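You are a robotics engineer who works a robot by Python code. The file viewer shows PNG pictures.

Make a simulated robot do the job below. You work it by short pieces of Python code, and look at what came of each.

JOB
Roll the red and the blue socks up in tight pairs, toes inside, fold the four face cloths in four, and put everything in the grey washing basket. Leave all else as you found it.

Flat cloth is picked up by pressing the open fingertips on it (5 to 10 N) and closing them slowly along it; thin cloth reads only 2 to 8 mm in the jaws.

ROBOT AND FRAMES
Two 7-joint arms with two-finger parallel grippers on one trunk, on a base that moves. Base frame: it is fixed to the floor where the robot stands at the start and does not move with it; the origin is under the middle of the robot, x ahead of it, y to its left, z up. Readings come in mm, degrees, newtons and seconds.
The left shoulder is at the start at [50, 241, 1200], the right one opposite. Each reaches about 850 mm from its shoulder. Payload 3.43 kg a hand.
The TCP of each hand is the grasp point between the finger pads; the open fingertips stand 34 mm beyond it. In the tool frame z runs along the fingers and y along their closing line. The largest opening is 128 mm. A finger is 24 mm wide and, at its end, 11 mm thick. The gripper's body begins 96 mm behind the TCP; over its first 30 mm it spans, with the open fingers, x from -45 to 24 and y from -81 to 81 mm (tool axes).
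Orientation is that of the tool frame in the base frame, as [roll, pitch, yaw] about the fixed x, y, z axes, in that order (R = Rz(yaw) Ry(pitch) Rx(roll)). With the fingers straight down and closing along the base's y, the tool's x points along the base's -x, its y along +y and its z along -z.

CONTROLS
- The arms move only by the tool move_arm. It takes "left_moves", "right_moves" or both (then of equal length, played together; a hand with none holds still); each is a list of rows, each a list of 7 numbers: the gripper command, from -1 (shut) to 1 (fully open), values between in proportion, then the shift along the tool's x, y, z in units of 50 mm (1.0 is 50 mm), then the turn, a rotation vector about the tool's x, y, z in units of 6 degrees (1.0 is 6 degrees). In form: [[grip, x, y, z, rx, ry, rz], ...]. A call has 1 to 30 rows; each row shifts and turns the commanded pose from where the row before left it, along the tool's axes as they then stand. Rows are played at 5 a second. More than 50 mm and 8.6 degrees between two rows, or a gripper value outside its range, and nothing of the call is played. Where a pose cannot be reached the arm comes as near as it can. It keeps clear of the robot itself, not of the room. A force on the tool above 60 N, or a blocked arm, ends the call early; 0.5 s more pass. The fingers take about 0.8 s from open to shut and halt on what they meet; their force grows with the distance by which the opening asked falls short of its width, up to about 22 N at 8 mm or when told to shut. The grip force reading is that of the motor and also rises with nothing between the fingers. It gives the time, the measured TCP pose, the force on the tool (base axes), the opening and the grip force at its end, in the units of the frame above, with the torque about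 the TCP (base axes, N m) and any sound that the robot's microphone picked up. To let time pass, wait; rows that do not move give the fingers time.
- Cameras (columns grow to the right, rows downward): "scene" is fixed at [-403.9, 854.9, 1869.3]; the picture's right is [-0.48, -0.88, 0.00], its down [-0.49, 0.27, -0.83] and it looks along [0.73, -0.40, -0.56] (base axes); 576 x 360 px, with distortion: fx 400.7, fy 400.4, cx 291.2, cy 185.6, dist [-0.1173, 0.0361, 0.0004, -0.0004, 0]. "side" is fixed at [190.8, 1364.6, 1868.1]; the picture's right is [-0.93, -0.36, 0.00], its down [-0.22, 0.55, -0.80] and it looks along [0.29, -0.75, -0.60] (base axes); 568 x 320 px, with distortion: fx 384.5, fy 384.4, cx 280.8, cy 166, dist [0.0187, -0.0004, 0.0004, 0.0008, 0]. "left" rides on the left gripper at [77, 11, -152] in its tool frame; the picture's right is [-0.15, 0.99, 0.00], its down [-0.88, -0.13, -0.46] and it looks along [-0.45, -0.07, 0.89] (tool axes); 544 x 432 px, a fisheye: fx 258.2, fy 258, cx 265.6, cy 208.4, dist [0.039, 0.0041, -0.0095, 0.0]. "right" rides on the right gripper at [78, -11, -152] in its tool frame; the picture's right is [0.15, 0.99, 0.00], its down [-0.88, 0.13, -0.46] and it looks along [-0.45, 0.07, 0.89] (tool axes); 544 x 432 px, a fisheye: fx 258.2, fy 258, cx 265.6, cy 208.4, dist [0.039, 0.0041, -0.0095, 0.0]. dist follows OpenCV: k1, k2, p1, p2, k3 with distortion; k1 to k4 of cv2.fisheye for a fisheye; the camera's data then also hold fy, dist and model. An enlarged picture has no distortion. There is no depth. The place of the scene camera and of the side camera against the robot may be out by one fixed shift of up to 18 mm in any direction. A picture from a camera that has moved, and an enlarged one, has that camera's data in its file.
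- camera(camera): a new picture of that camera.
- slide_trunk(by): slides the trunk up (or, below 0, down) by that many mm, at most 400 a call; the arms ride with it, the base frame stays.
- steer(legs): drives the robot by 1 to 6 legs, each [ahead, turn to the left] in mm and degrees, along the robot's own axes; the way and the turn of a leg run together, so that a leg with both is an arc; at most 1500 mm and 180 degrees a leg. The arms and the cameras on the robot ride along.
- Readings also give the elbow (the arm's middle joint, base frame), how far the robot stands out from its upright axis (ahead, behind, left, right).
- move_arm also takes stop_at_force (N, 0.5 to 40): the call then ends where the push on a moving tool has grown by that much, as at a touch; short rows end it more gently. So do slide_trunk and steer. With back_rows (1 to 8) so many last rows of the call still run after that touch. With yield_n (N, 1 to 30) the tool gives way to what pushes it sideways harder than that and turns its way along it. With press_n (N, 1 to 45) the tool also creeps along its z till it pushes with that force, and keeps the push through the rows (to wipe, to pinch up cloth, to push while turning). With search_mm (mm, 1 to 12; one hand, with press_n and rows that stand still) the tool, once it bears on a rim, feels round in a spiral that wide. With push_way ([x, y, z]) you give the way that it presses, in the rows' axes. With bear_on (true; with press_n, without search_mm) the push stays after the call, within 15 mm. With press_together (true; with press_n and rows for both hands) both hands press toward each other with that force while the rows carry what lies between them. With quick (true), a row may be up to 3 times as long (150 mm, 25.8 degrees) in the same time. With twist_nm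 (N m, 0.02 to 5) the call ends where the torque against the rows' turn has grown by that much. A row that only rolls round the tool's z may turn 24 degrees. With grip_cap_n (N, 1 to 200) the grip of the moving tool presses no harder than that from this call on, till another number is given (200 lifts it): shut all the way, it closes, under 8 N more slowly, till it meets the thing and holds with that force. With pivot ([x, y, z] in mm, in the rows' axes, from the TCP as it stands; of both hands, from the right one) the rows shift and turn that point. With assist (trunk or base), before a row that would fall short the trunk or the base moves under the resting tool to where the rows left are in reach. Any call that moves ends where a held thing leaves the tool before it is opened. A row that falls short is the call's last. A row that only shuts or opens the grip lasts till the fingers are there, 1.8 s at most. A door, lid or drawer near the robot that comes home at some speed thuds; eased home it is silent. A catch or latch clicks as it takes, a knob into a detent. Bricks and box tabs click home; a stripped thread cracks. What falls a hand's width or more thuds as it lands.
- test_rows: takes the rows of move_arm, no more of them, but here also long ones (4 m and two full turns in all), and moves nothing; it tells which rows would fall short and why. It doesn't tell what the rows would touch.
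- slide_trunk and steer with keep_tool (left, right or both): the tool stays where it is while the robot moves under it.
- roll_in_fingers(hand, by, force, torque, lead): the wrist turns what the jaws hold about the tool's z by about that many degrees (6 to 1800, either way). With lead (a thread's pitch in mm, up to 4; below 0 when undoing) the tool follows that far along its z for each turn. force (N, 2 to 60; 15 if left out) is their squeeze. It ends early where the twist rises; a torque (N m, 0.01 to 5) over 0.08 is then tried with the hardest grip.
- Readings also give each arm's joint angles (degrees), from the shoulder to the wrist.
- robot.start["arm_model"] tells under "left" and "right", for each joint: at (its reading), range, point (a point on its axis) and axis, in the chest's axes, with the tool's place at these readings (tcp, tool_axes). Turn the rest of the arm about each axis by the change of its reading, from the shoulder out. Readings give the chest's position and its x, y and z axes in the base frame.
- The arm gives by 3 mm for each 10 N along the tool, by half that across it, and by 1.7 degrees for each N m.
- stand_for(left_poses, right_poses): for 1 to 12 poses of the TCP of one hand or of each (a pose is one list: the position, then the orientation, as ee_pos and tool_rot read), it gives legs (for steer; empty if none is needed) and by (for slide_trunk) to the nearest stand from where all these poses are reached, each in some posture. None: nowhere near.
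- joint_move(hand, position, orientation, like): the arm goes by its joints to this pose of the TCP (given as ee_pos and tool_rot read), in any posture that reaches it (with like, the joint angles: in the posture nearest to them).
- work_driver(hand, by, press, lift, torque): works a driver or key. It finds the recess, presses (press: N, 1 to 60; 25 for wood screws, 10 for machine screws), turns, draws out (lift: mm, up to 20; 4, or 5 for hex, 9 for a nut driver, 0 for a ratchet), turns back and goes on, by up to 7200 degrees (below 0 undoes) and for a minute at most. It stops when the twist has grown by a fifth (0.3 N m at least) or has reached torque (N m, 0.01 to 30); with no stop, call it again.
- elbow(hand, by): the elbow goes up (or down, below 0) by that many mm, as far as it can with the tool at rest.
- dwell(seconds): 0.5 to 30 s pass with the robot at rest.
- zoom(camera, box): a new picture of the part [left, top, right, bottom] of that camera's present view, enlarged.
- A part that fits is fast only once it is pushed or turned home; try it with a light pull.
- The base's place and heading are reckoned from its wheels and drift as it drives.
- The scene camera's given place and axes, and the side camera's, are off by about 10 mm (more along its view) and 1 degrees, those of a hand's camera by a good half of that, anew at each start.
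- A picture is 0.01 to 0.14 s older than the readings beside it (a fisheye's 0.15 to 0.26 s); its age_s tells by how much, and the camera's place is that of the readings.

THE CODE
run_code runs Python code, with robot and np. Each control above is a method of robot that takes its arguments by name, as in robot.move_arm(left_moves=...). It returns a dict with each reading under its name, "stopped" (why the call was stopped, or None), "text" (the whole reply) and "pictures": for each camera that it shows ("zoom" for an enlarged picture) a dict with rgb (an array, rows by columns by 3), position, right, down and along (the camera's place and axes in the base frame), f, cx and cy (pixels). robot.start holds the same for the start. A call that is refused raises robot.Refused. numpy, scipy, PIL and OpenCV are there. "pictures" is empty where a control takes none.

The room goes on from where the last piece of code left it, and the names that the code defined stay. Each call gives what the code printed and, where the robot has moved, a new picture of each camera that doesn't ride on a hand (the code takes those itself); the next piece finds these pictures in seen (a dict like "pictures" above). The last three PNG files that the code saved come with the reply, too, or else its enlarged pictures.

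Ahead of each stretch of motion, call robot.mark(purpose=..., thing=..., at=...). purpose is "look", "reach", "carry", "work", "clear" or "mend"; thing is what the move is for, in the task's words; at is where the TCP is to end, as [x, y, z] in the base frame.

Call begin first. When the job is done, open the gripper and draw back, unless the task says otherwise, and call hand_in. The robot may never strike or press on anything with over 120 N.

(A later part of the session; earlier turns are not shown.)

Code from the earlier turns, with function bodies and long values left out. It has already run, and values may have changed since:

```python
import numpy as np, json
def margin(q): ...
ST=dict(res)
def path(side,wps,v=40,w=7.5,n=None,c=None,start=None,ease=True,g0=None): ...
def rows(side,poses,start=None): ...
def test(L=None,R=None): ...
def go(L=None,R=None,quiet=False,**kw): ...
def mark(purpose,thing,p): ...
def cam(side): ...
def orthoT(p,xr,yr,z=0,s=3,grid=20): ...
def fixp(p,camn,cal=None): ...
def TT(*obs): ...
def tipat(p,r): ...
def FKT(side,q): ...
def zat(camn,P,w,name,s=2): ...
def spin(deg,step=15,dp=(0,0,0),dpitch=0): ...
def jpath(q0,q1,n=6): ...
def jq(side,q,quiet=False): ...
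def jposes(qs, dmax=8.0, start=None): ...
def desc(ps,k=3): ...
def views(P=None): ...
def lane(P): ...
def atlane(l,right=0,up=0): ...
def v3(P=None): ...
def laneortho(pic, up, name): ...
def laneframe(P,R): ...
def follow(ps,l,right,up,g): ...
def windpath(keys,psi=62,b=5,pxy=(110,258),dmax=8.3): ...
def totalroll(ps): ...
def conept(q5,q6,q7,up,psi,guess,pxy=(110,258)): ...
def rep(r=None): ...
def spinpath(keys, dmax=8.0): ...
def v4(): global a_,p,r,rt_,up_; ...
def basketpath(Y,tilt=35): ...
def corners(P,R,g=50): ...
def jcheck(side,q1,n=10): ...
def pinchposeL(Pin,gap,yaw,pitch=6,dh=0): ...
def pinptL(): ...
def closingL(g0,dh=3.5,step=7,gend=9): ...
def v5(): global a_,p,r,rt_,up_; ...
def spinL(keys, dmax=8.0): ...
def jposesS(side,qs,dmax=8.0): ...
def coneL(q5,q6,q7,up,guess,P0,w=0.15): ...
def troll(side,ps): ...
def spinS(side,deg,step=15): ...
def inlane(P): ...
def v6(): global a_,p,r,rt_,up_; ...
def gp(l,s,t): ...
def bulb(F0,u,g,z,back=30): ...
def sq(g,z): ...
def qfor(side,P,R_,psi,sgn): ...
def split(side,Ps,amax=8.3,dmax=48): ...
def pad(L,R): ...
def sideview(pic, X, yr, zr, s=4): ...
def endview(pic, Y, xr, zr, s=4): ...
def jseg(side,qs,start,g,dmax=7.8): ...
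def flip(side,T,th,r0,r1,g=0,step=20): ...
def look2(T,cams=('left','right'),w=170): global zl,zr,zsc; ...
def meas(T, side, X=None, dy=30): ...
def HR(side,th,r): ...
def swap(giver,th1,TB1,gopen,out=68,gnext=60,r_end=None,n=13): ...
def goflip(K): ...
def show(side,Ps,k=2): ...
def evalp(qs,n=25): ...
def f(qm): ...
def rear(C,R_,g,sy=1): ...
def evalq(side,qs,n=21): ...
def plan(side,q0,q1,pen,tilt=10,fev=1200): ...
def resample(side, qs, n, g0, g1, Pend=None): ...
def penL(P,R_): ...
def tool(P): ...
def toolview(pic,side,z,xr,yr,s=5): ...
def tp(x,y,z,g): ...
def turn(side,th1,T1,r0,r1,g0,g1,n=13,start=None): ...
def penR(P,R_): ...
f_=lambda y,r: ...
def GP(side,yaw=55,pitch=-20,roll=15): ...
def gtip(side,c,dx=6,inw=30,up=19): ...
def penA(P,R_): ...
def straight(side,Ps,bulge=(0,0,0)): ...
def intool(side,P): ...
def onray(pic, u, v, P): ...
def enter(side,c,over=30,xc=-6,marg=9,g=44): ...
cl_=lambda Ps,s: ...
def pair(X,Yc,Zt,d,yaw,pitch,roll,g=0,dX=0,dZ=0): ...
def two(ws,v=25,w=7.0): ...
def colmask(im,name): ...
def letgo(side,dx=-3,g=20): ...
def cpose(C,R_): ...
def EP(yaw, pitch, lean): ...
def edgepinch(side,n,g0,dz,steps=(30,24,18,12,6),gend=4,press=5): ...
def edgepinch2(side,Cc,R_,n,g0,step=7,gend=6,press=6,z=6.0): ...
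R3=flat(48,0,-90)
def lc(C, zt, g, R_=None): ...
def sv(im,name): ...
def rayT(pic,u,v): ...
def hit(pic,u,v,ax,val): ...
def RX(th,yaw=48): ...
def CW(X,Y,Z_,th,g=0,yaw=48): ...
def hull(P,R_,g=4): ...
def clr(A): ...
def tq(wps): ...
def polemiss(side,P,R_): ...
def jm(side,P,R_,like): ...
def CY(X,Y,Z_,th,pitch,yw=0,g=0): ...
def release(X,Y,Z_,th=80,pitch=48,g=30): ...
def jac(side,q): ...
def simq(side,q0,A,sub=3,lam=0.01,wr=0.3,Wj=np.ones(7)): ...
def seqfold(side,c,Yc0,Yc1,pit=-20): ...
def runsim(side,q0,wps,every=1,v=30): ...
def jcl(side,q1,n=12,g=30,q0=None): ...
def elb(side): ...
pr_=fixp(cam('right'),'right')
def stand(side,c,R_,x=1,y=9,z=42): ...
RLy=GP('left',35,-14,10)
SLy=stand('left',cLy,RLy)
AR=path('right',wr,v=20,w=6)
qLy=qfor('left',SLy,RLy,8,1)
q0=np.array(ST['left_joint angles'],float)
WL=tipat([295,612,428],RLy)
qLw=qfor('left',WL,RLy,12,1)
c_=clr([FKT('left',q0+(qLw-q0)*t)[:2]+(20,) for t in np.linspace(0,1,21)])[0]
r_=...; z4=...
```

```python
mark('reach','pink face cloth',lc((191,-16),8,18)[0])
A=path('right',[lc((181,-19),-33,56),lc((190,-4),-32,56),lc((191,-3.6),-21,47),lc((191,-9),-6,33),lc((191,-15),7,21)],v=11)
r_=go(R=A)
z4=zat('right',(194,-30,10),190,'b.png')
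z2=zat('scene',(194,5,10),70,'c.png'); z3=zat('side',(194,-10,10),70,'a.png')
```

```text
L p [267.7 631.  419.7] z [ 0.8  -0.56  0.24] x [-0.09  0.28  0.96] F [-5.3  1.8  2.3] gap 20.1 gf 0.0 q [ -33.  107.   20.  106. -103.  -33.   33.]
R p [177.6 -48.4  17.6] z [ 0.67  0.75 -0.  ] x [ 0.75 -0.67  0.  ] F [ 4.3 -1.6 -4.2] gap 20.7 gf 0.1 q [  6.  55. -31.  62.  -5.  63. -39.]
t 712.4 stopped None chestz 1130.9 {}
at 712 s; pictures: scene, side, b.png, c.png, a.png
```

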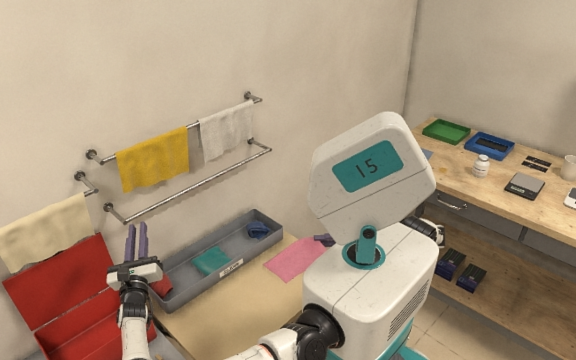

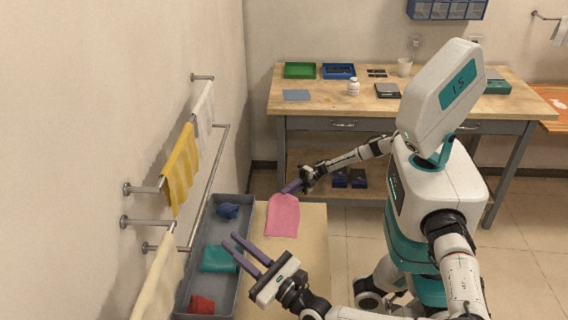

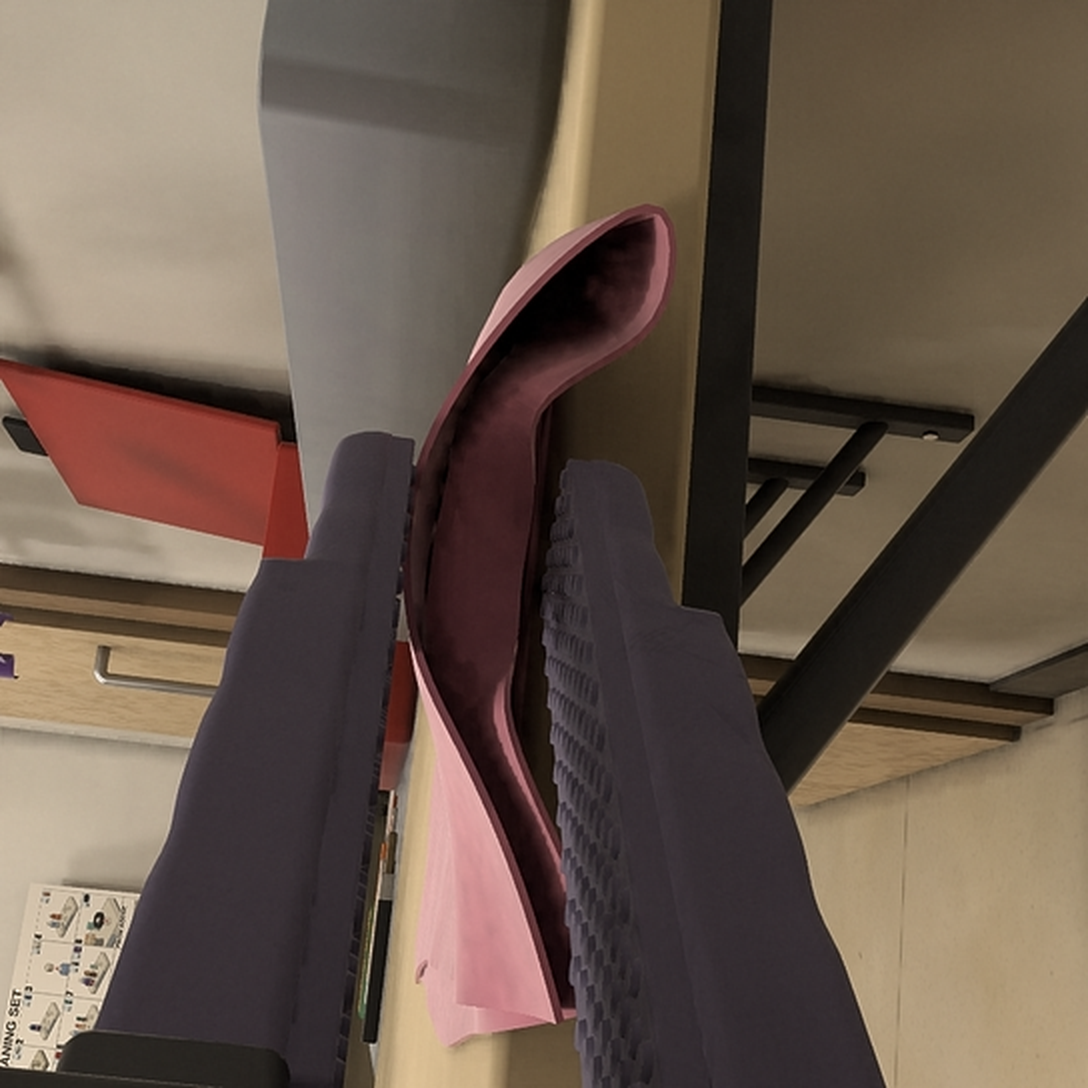

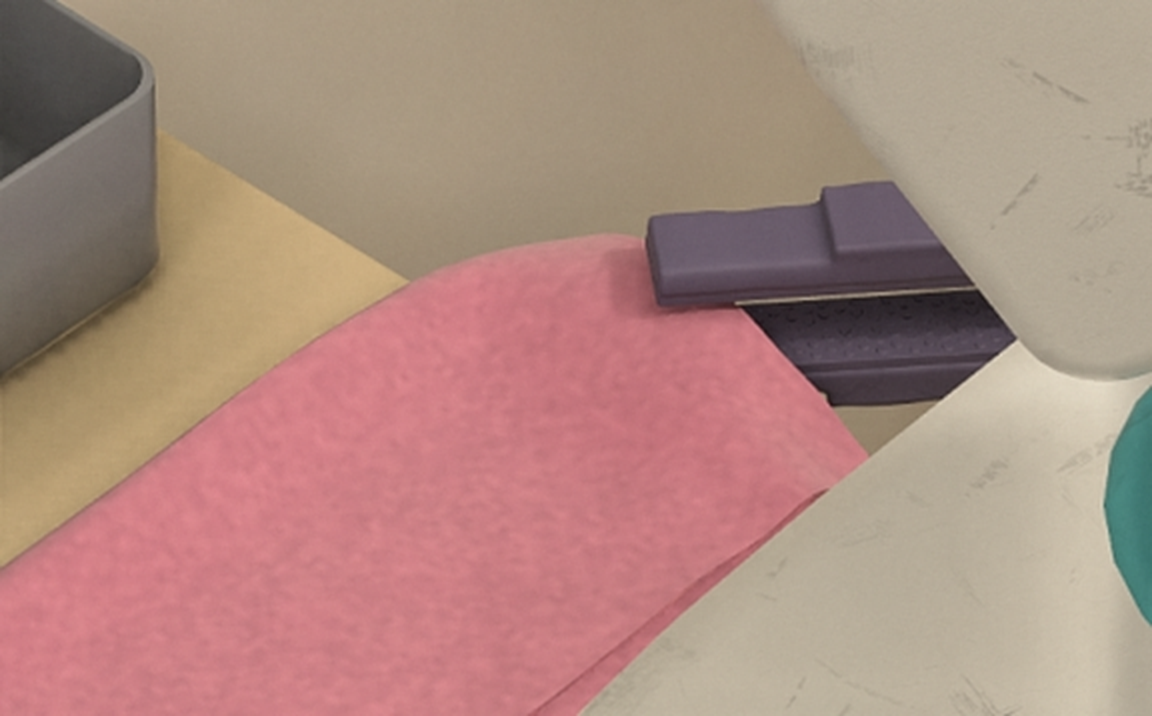

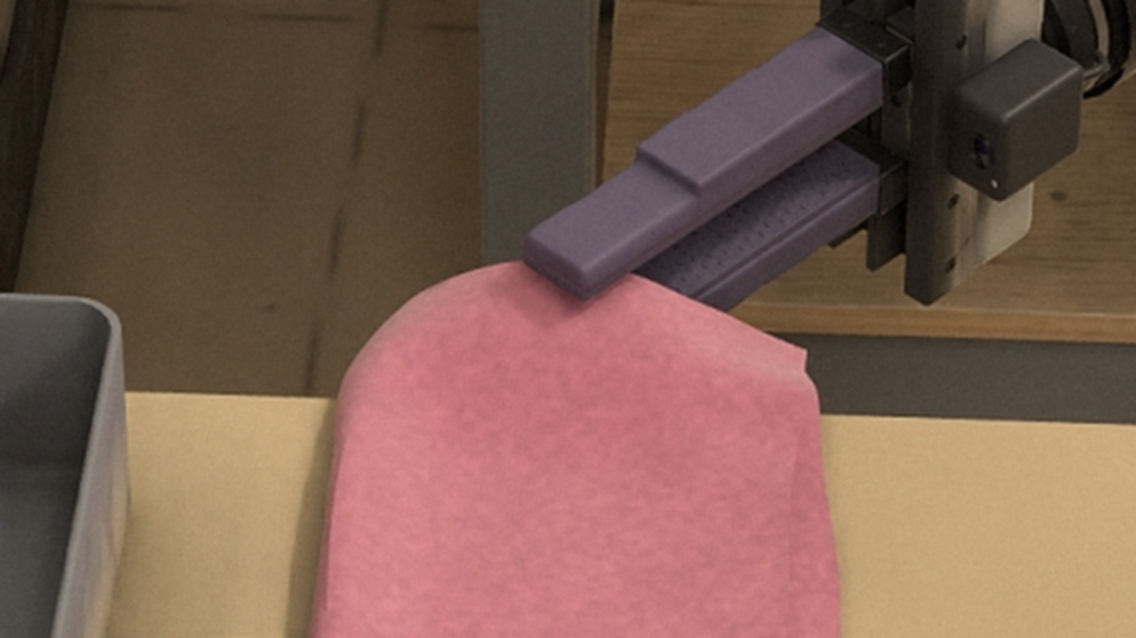

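```python
A=path('right',[lc((191,-23),8,21)],v=5)
r_=go(R=A)
z4=zat('right',(194,-30,12),170,'b.png')
z2=zat('scene',(194,5,10),70,'c.png'); z3=zat('side',(194,-10,10),70,'a.png')
```

```text
L p [267.6 630.9 419.8] z [ 0.8  -0.56  0.24] x [-0.09  0.28  0.96] F [-5.5  2.   2.2] gap 20.1 gf 0.1 q [ -33.  107.   20.  106. -103.  -33.   33.]
R p [176.7 -56.4  19. ] z [0.67 0.74 0.  ] x [ 0.74 -0.67  0.  ] F [ 4.3 -0.7 -4.2] gap 20.7 gf 0.0 q [  6.  55. -31.  61.  -5.  63. -39.]
t 713.1 stopped None chestz 1130.9 {}
at 713 s; pictures: scene, side, b.png, c.png, a.png
```

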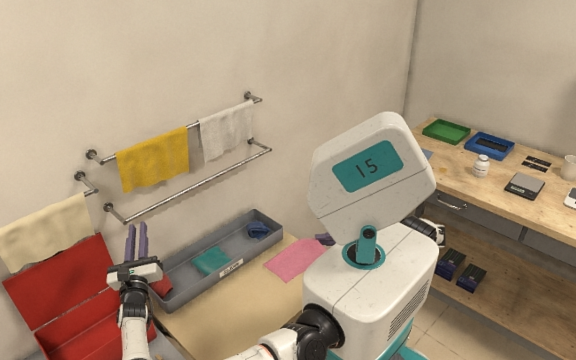

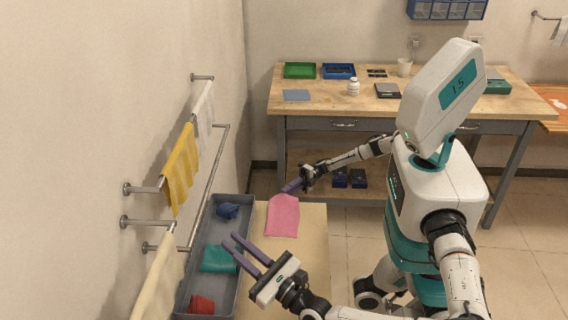

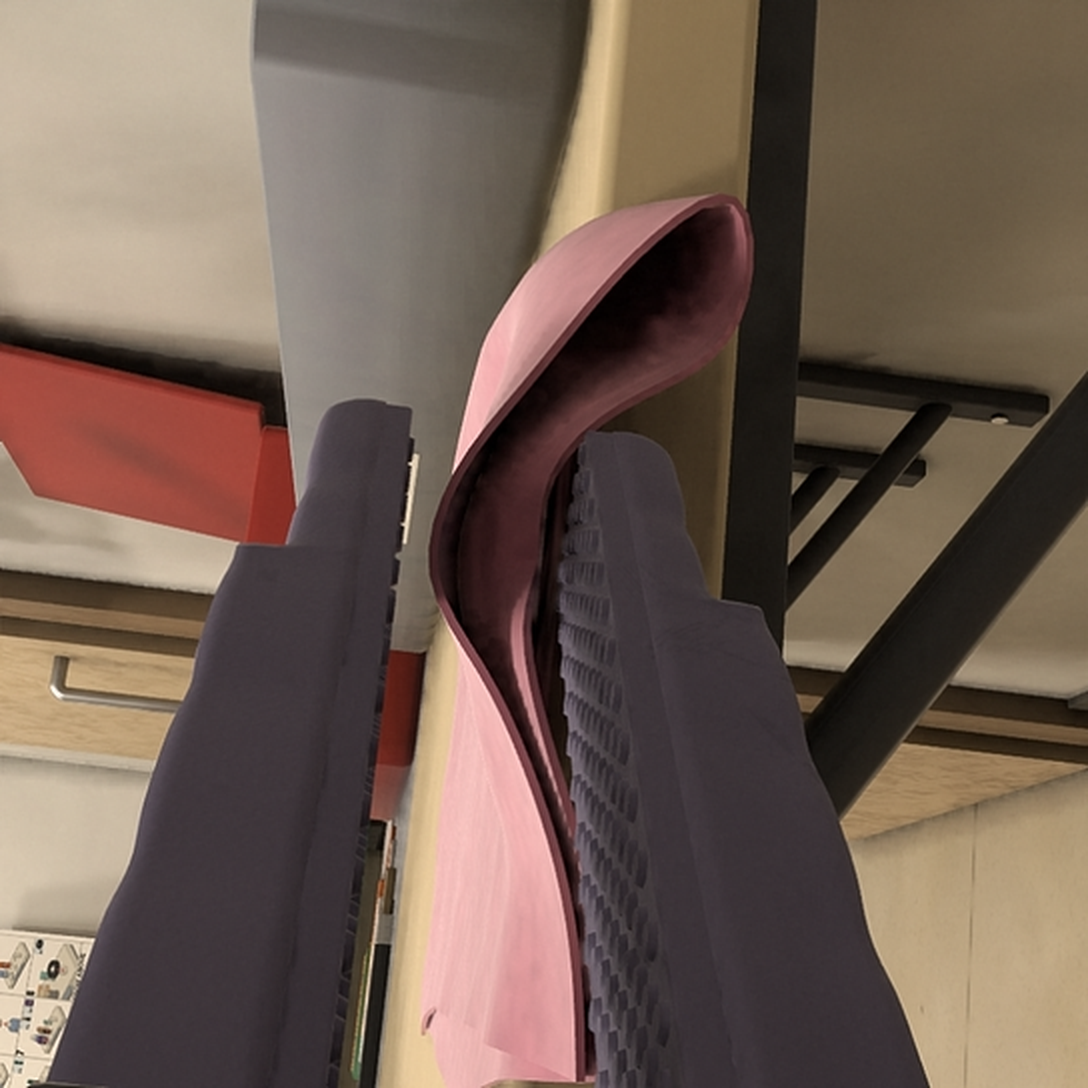

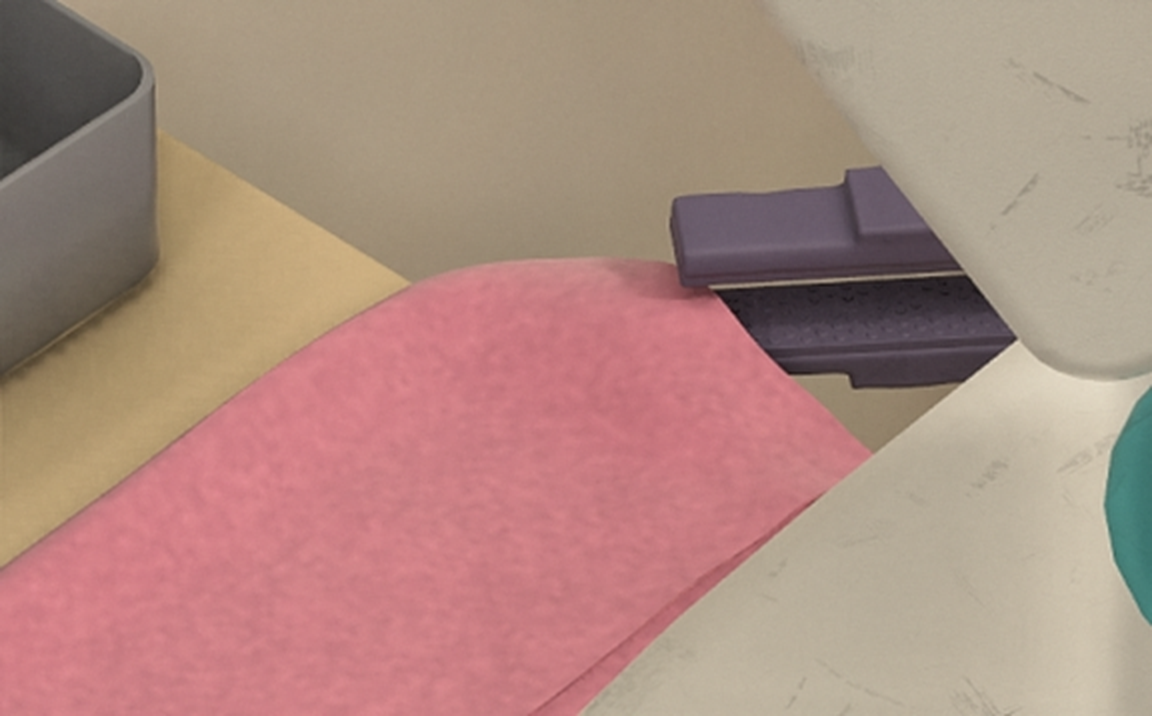

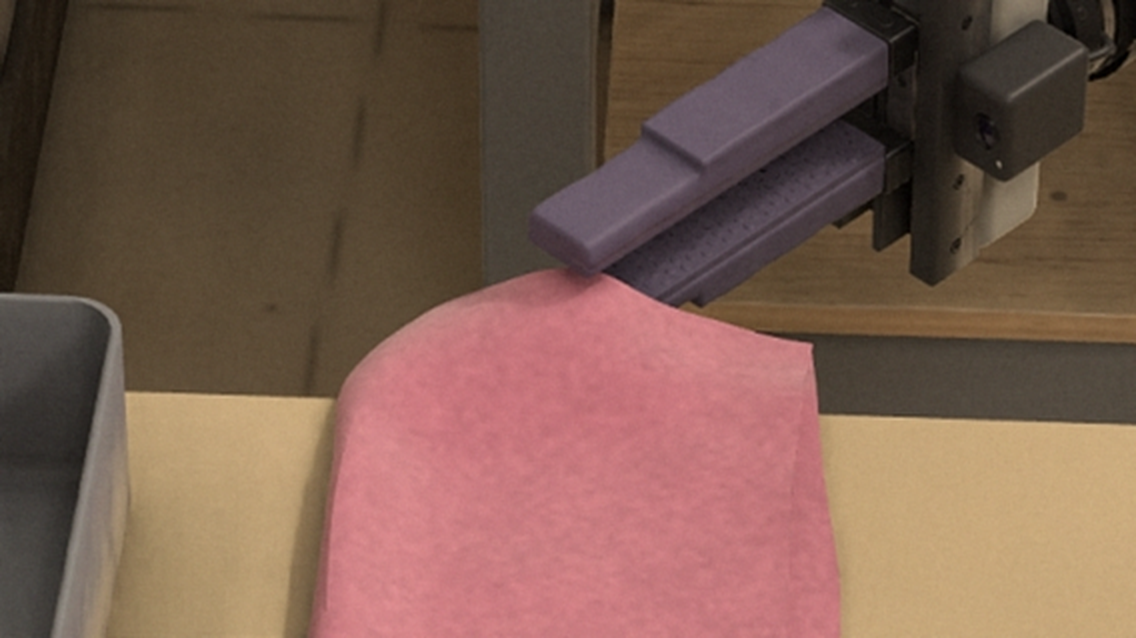

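```python
A=[lc((191,-23),8.5,14),lc((191,-23),10,5),(lc((191,-23),11,3)[0],R3,0),(lc((191,-23),11,3)[0],R3,0),(lc((191,-23),11,3)[0],R3,0)]
r_=go(R=A)
z4=zat('right',(194,-30,12),170,'b.png')
z2=zat('scene',(194,5,10),70,'c.png'); z3=zat('side',(194,-10,10),70,'a.png')
```

```text
L p [267.7 630.9 419.7] z [ 0.8  -0.56  0.24] x [-0.09  0.28  0.96] F [-5.5  2.   2.3] gap 20.1 gf 0.0 q [ -33.  107.   20.  106. -103.  -33.   33.]
R p [177.4 -56.3  12. ] z [0.66 0.75 0.  ] x [ 0.75 -0.66  0.  ] F [ 4.7 -2.  -3.6] gap 2.7 gf 22.2 q [  8.  54. -31.  58.  -6.  65. -38.]
t 714.6 stopped None chestz 1130.9 {}
at 715 s; pictures: scene, side, b.png, c.png, a.png
```

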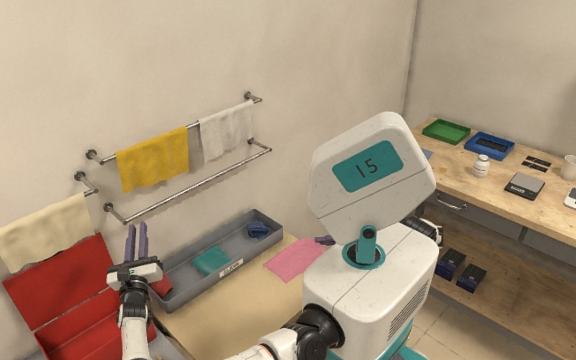

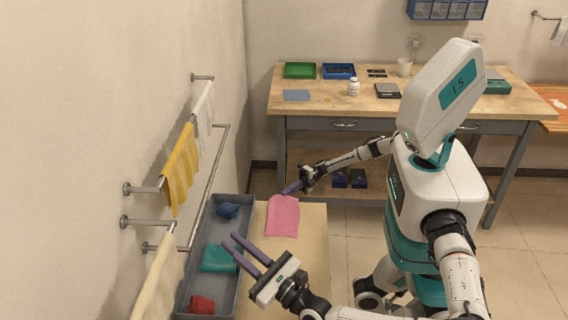

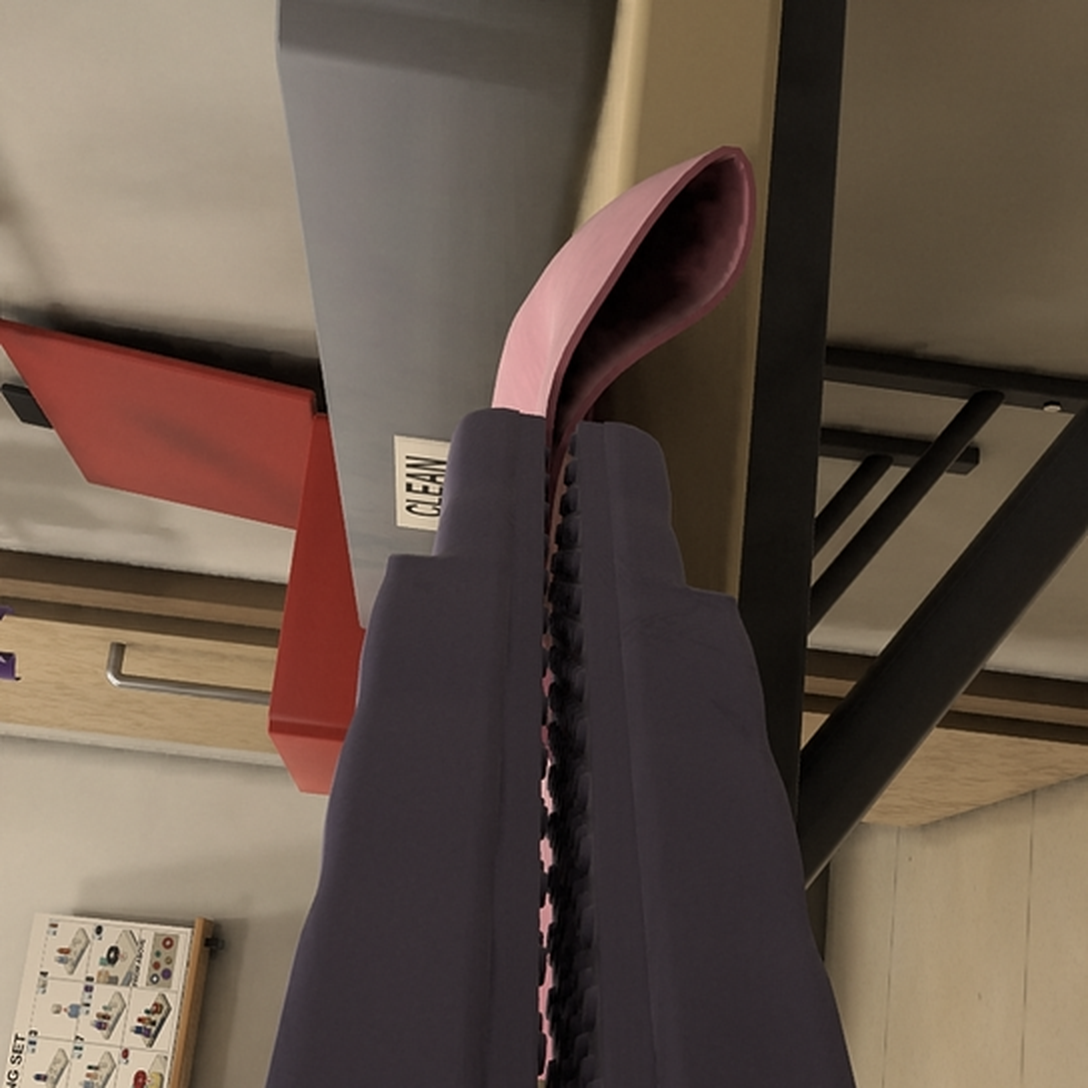

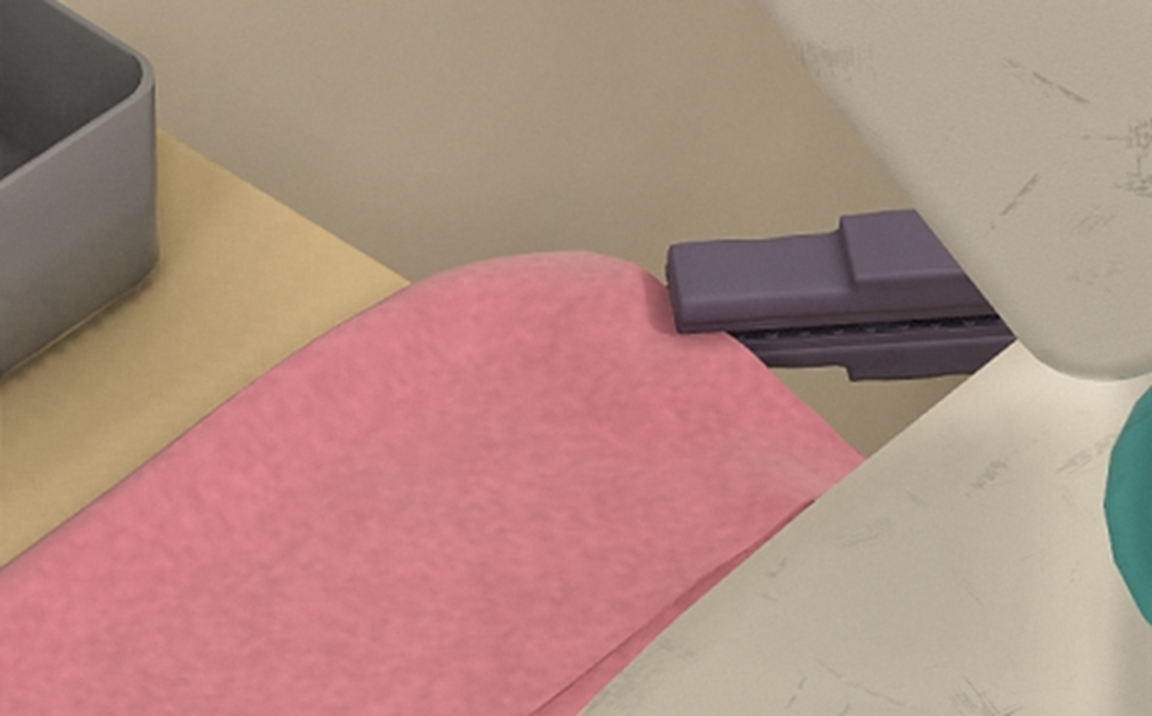

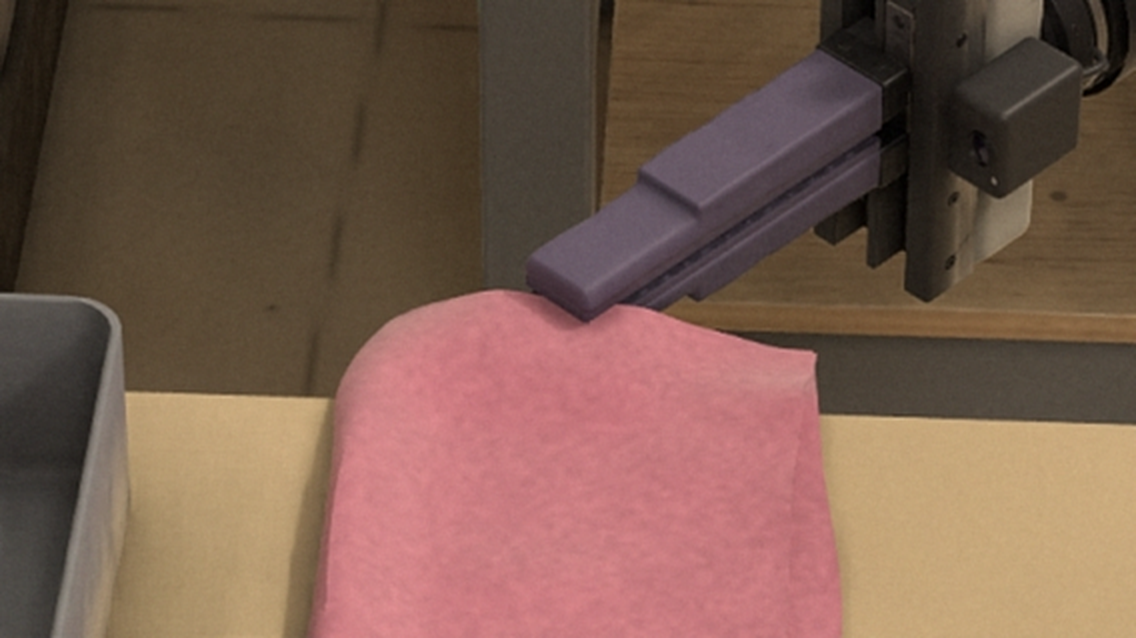

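```python
lift=[CW(194,2,72,26),CW(199,58,155,56),CW(204,122,232,79),CW(214,158,298,89,0,47),CW(268,168,323,90,0,45),CW(372,170,321,90,0,42),CW(398,168,302,90,0,44),CW(403,166,264,90,0,46)]
A=path('right',lift,v=24,w=7); print(len(A)); Q=simq('right',ST['right_joint angles'],A,sub=2); print(Q[::3].round(),Q[-1].round(),Q[:,1].max().round()); print(clr(A)[0])
print(robot.test_rows(right_moves=rows('right',A[::2]+[A[-1]]))['text'])
```

```text
28
[[   6.   57.  -31.   64.   -6.   60.  -39.]
 [  -2.   76.  -27.   93.   -8.   33.  -39.]
 [  16.   88.  -39.  114.  -54.   15.    7.]
 [  32.   80.  -34.  126. -112.   45.   60.]
 [  53.   59.  -39.  130. -123.   82.   64.]
 [  72.   42.  -47.  126. -126.  104.   65.]
 [  82.   33.  -51.  115. -128.  109.   61.]
 [  83.   29.  -54.  100. -134.   99.   53.]
 [  85.   24.  -57.   84. -137.   89.   46.]
 [  81.   23.  -58.   78. -137.   84.   44.]] [  81.   23.  -58.   78. -137.   84.   44.] 88.0
[375, 354, 329, 302, 280, 261, 245, 233, 224, 218, 216, 215, 214, 213, 200, 187, 175, 162, 138, 112, 91, 70, 52, 37, 26, 27, 38, 46]
every row is in reach
at 715 s; pictures: scene, side
```

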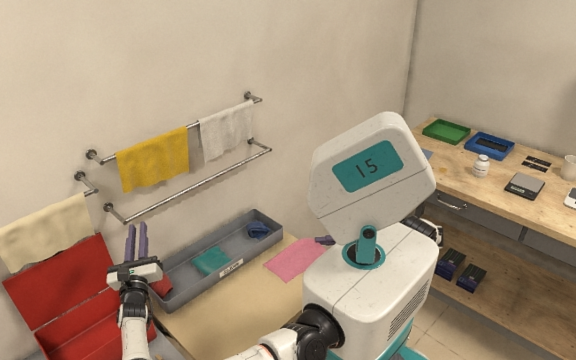

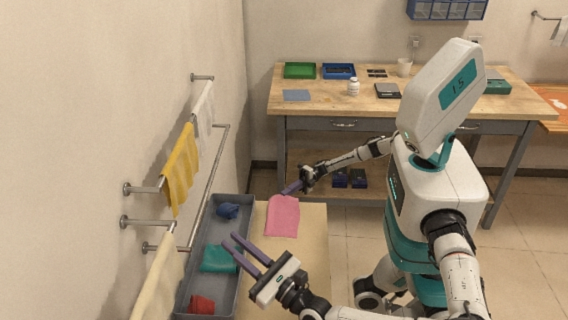

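```python
tailB=[CW(268,168,323,90,0,45),CW(372,170,321,90,0,42),CW(398,168,302,90,0,44),CW(403,166,264,90,0,46)]
for lf in ([CW(198,18,62,30),CW(206,85,135,62),CW(212,145,220,84),CW(220,166,296,90,0,47)],[CW(200,25,55,22),CW(210,95,125,50),CW(216,152,215,78),CW(222,168,296,90,0,47)],[CW(200,12,55,38),CW(212,75,130,72),CW(216,142,220,88),CW(222,166,296,90,0,47)]):
    A=path('right',lf+tailB,v=24,w=7); Q=simq('right',ST['right_joint angles'],A,sub=2); print(len(A),Q[-1].round(),Q[:,1].max().round(),Q[:,5].max().round(),round(min(margin(q) for q in Q)),[round(hull(P_,R_)[hull(P_,R_)[:,1]>0,2].min()) for P_,R_,g in A[:6]])
```

```text
Traceback (most recent call last):
  File "code342", line 3, in <module>
    A=path('right',lf+tailB,v=24,w=7); Q=simq('right',ST['right_joint angles'],A,sub=2); print(len(A),Q[-1].round(),Q[:,1].max().round(),Q[:,5].max().round(),round(min(margin(q) for q in Q)),[round(hull(P_,R_)[hull(P_,R_)[:,1]>0,2].min()) for P_,R_,g in A[:6]])
                                                                                                                                                                                                      ~~~~~~~~~~~~~~~~~~~~~~~~~~~~~~~~~~~~~^^
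ValueError: zero-size array to reduction operation minimum which has no identity
at 715 s; pictures: none, as the robot has not moved
```

```python
def lowover(P_,R_):
    c=hull(P_,R_); m=(c[:,1]>-2)&(c[:,0]>0); return round(c[m,2].min()) if m.any() else None
LF=([CW(198,18,62,30),CW(206,85,135,62),CW(212,145,220,84),CW(220,166,296,90,0,47)],[CW(200,25,55,22),CW(210,95,125,50),CW(216,152,215,78),CW(222,168,296,90,0,47)],[CW(200,12,55,38),CW(212,75,130,72),CW(216,142,220,88),CW(222,166,296,90,0,47)])
for lf in LF:
    A=path('right',lf+tailB,v=24,w=7); Q=simq('right',ST['right_joint angles'],A,sub=2); print(len(A),Q[-1].round(),Q[:,1].max().round(),Q[:,5].max().round(),round(min(margin(q) for q in Q)),[lowover(P_,R_) for P_,R_,g in A[:6]])
```

```text
28 [  86.   25.  -66.   78. -132.   81.   47.] 85.0 104.0 11 [None, None, 52, 40, 53, 68]
27 [  92.   27.  -76.   78. -126.   77.   51.] 82.0 97.0 15 [None, 45, 34, 48, 63, 77]
30 [  85.   25.  -65.   78. -133.   82.   46.] 84.0 105.0 10 [None, None, None, 47, 55, 43]
at 715 s; pictures: none, as the robot has not moved
```

```python
A=path('right',LF[1]+tailB,v=24,w=7); t=test(R=A)
if 'every row' in t:
    mark('carry','pink face cloth',A[-1][0]); r_=go(R=A)
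    z2=zat('scene',(403,170,130),150,'c.png'); z3=zat('side',(403,170,130),150,'a.png'); zl=zat('left',(403,170,130),130,'b.png')
```

```text
test 27 rows: every row is in reach
L p [267.7 630.9 419.8] z [ 0.8  -0.56  0.24] x [-0.09  0.28  0.96] F [-4.7  1.1  2.6] gap 20.1 gf 0.0 q [ -33.  107.   20.  106. -103.  -34.   33.]
R p [389.3 163.7 297.2] z [ 0.7   0.   -0.72] x [ 0.72 -0.01  0.7 ] F [2.4 0.2 1.5] gap 2.7 gf 22.4 q [  92.   27.  -76.   78. -125.   76.   51.]
t 720.7 stopped None chestz 1132.2 {}
at 721 s; pictures: scene, side, c.png, a.png, b.png
```

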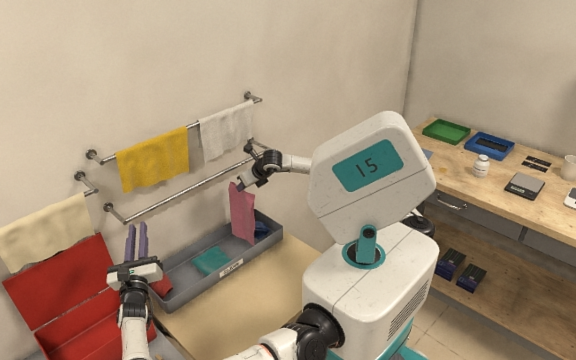

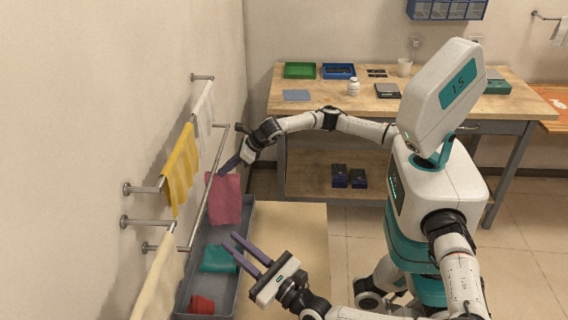

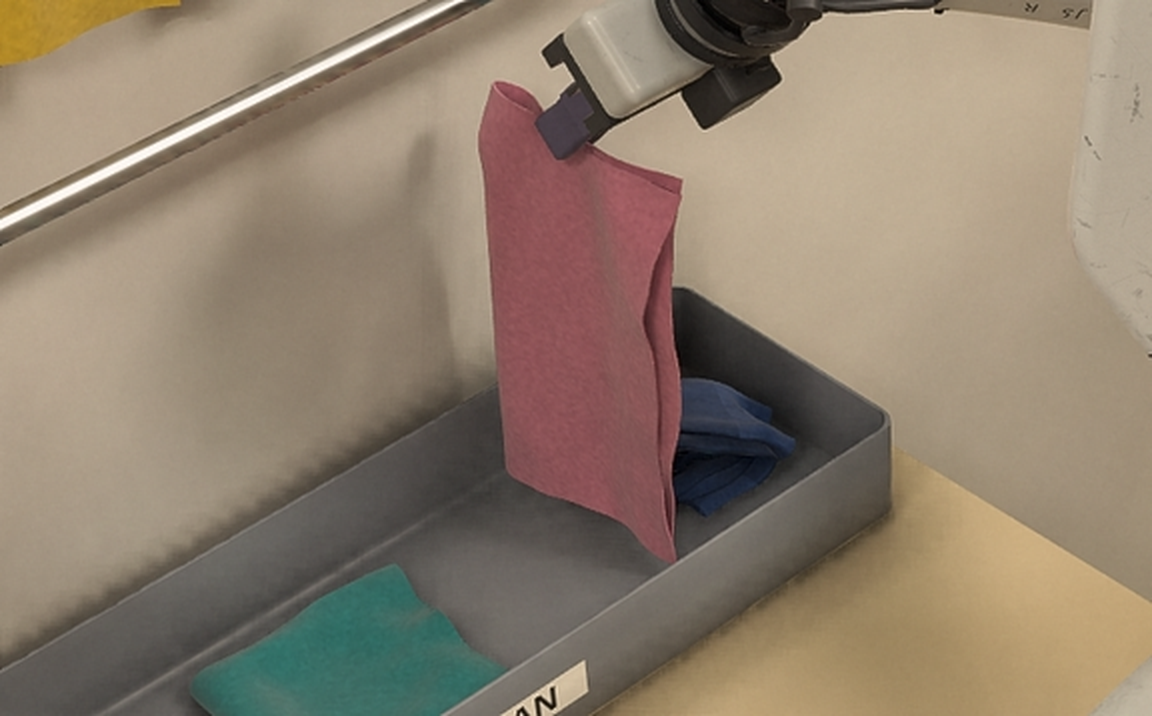

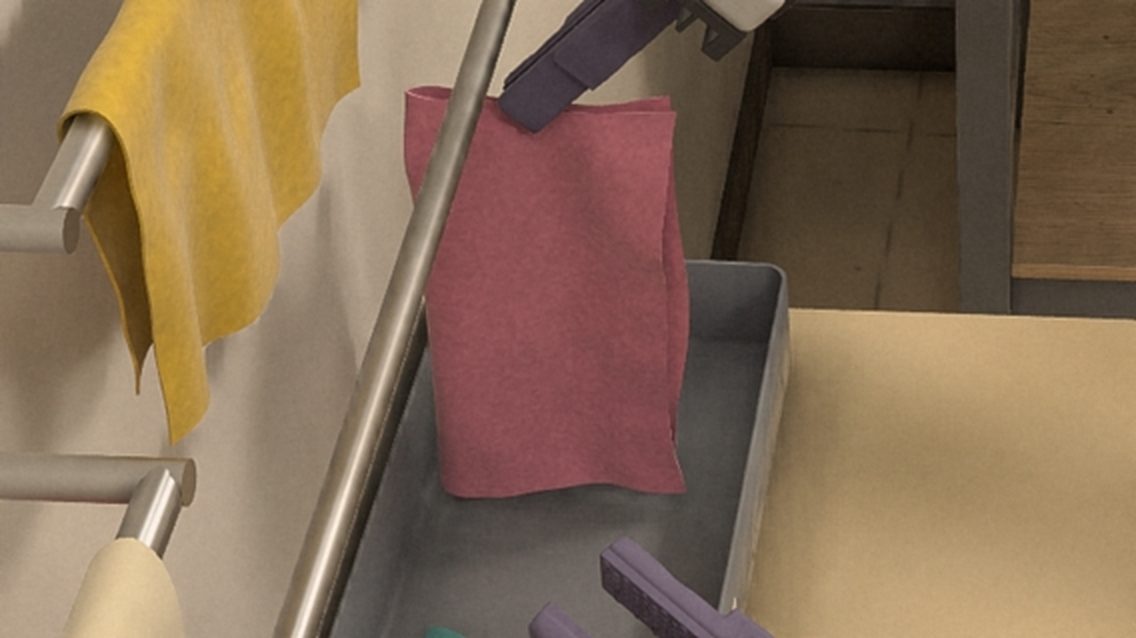

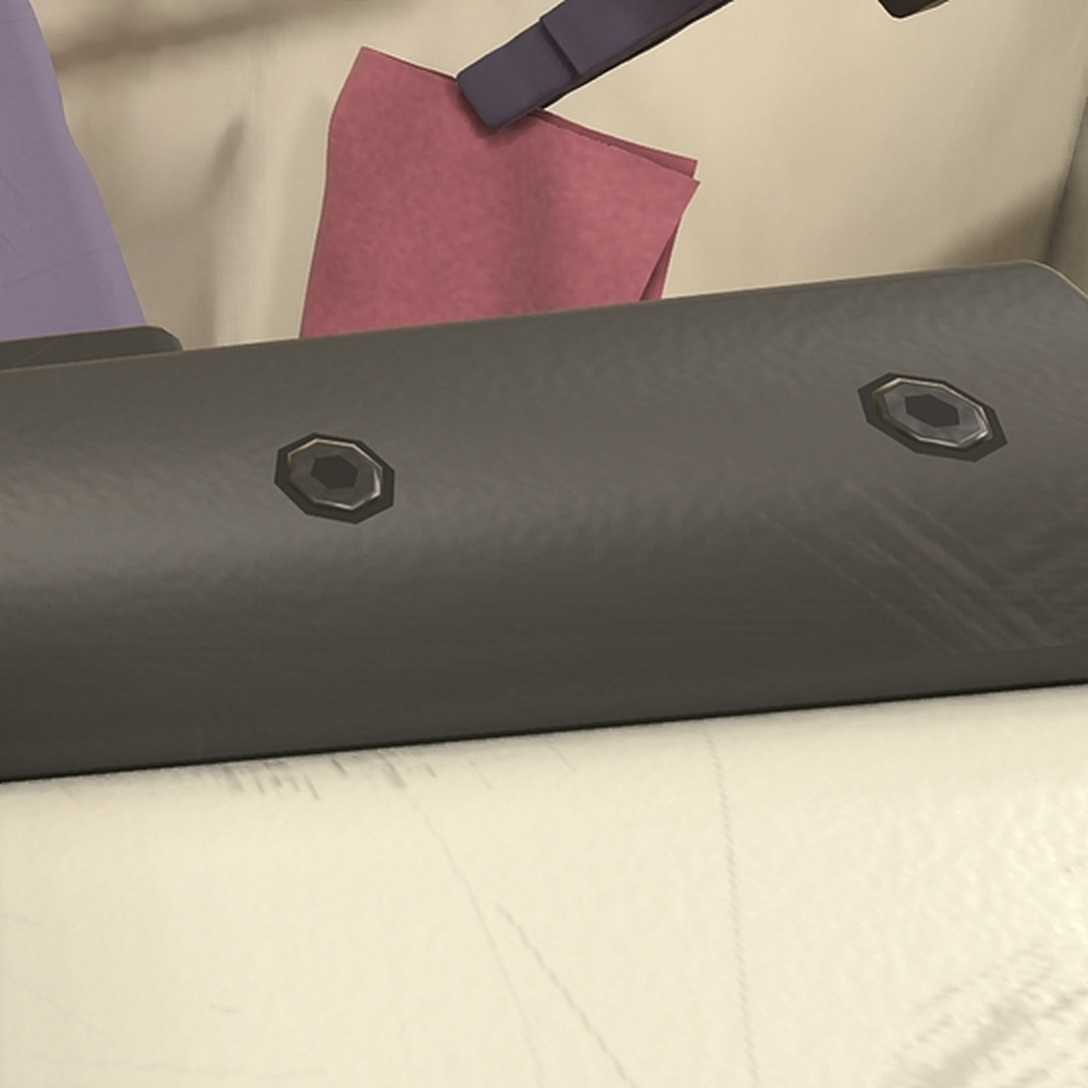

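```python
print('far',TT((z2,508,472),(z3,445,490)),'near',TT((z2,672,563),(z3,686,492)),'teal far corner (true 470,268,14)',TT((z2,398,565),(z3,430,630)))
print([hit(z2,508,472,1,y) for y in (150,165,180)],[hit(z2,672,563,1,y) for y in (150,165,180)])
```

```text
far (array([477.3, 179.3,  13.4]), [0.6, 0.6]) near (array([351. , 170.2,  14.2]), [2.1, 2.1]) teal far corner (true 470,268,14) (array([468.5, 265.1,   4.5]), [1.4, 1.4])
[array([520.7, 150. , -31.8]), array([498.7, 165. ,  -9.2]), array([476.8, 180. ,  13.4])] [array([375.6, 150. , -12.1]), array([356.5, 165. ,  10.1]), array([337.4, 180. ,  32.3])]
at 721 s; pictures: none, as the robot has not moved
```

```python
wp=[CW(401,160,252,90,0,46),CW(401,170,240,90,0,46),CW(401,197,221,90,0,46),CW(401,240,182,90,0,46),CW(401,287,132,90,0,47)]
A=path('right',wp,v=16,w=7); print(len(A),clr(A)[0]); t=test(R=A)
if 'every row' in t:
    mark('work','pink face cloth',wp[-1][0]); r_=go(R=A)
    pr_=fixp(cam('right'),'right'); sv(orthoT(pr_,(300,510),(100,380),z=8,s=3.5),'b.png')
    z2=zat('scene',(403,240,50),120,'c.png'); z3=zat('side',(403,240,50),120,'a.png')
```

```text
13 [49, 54, 49, 42, 35, 28, 23, 22, 24, 30, 37, 44, 48]
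test 13 rows: every row is in reach
L p [267.7 631.  419.7] z [ 0.8  -0.56  0.24] x [-0.09  0.28  0.96] F [-4.7  1.   2.7] gap 20.1 gf 0.0 q [ -33.  107.   20.  106. -103.  -33.   33.]
R p [386.  287.4 164.4] z [ 0.68 -0.   -0.73] x [ 0.73 -0.    0.68] F [1.4 0.2 1.9] gap 2.4 gf 22.3 q [  82.   10.  -84.   68. -137.   69.   65.]
t 724.4 stopped None chestz 1130.9 {}
at 725 s; pictures: scene, side, b.png, c.png, a.png
```

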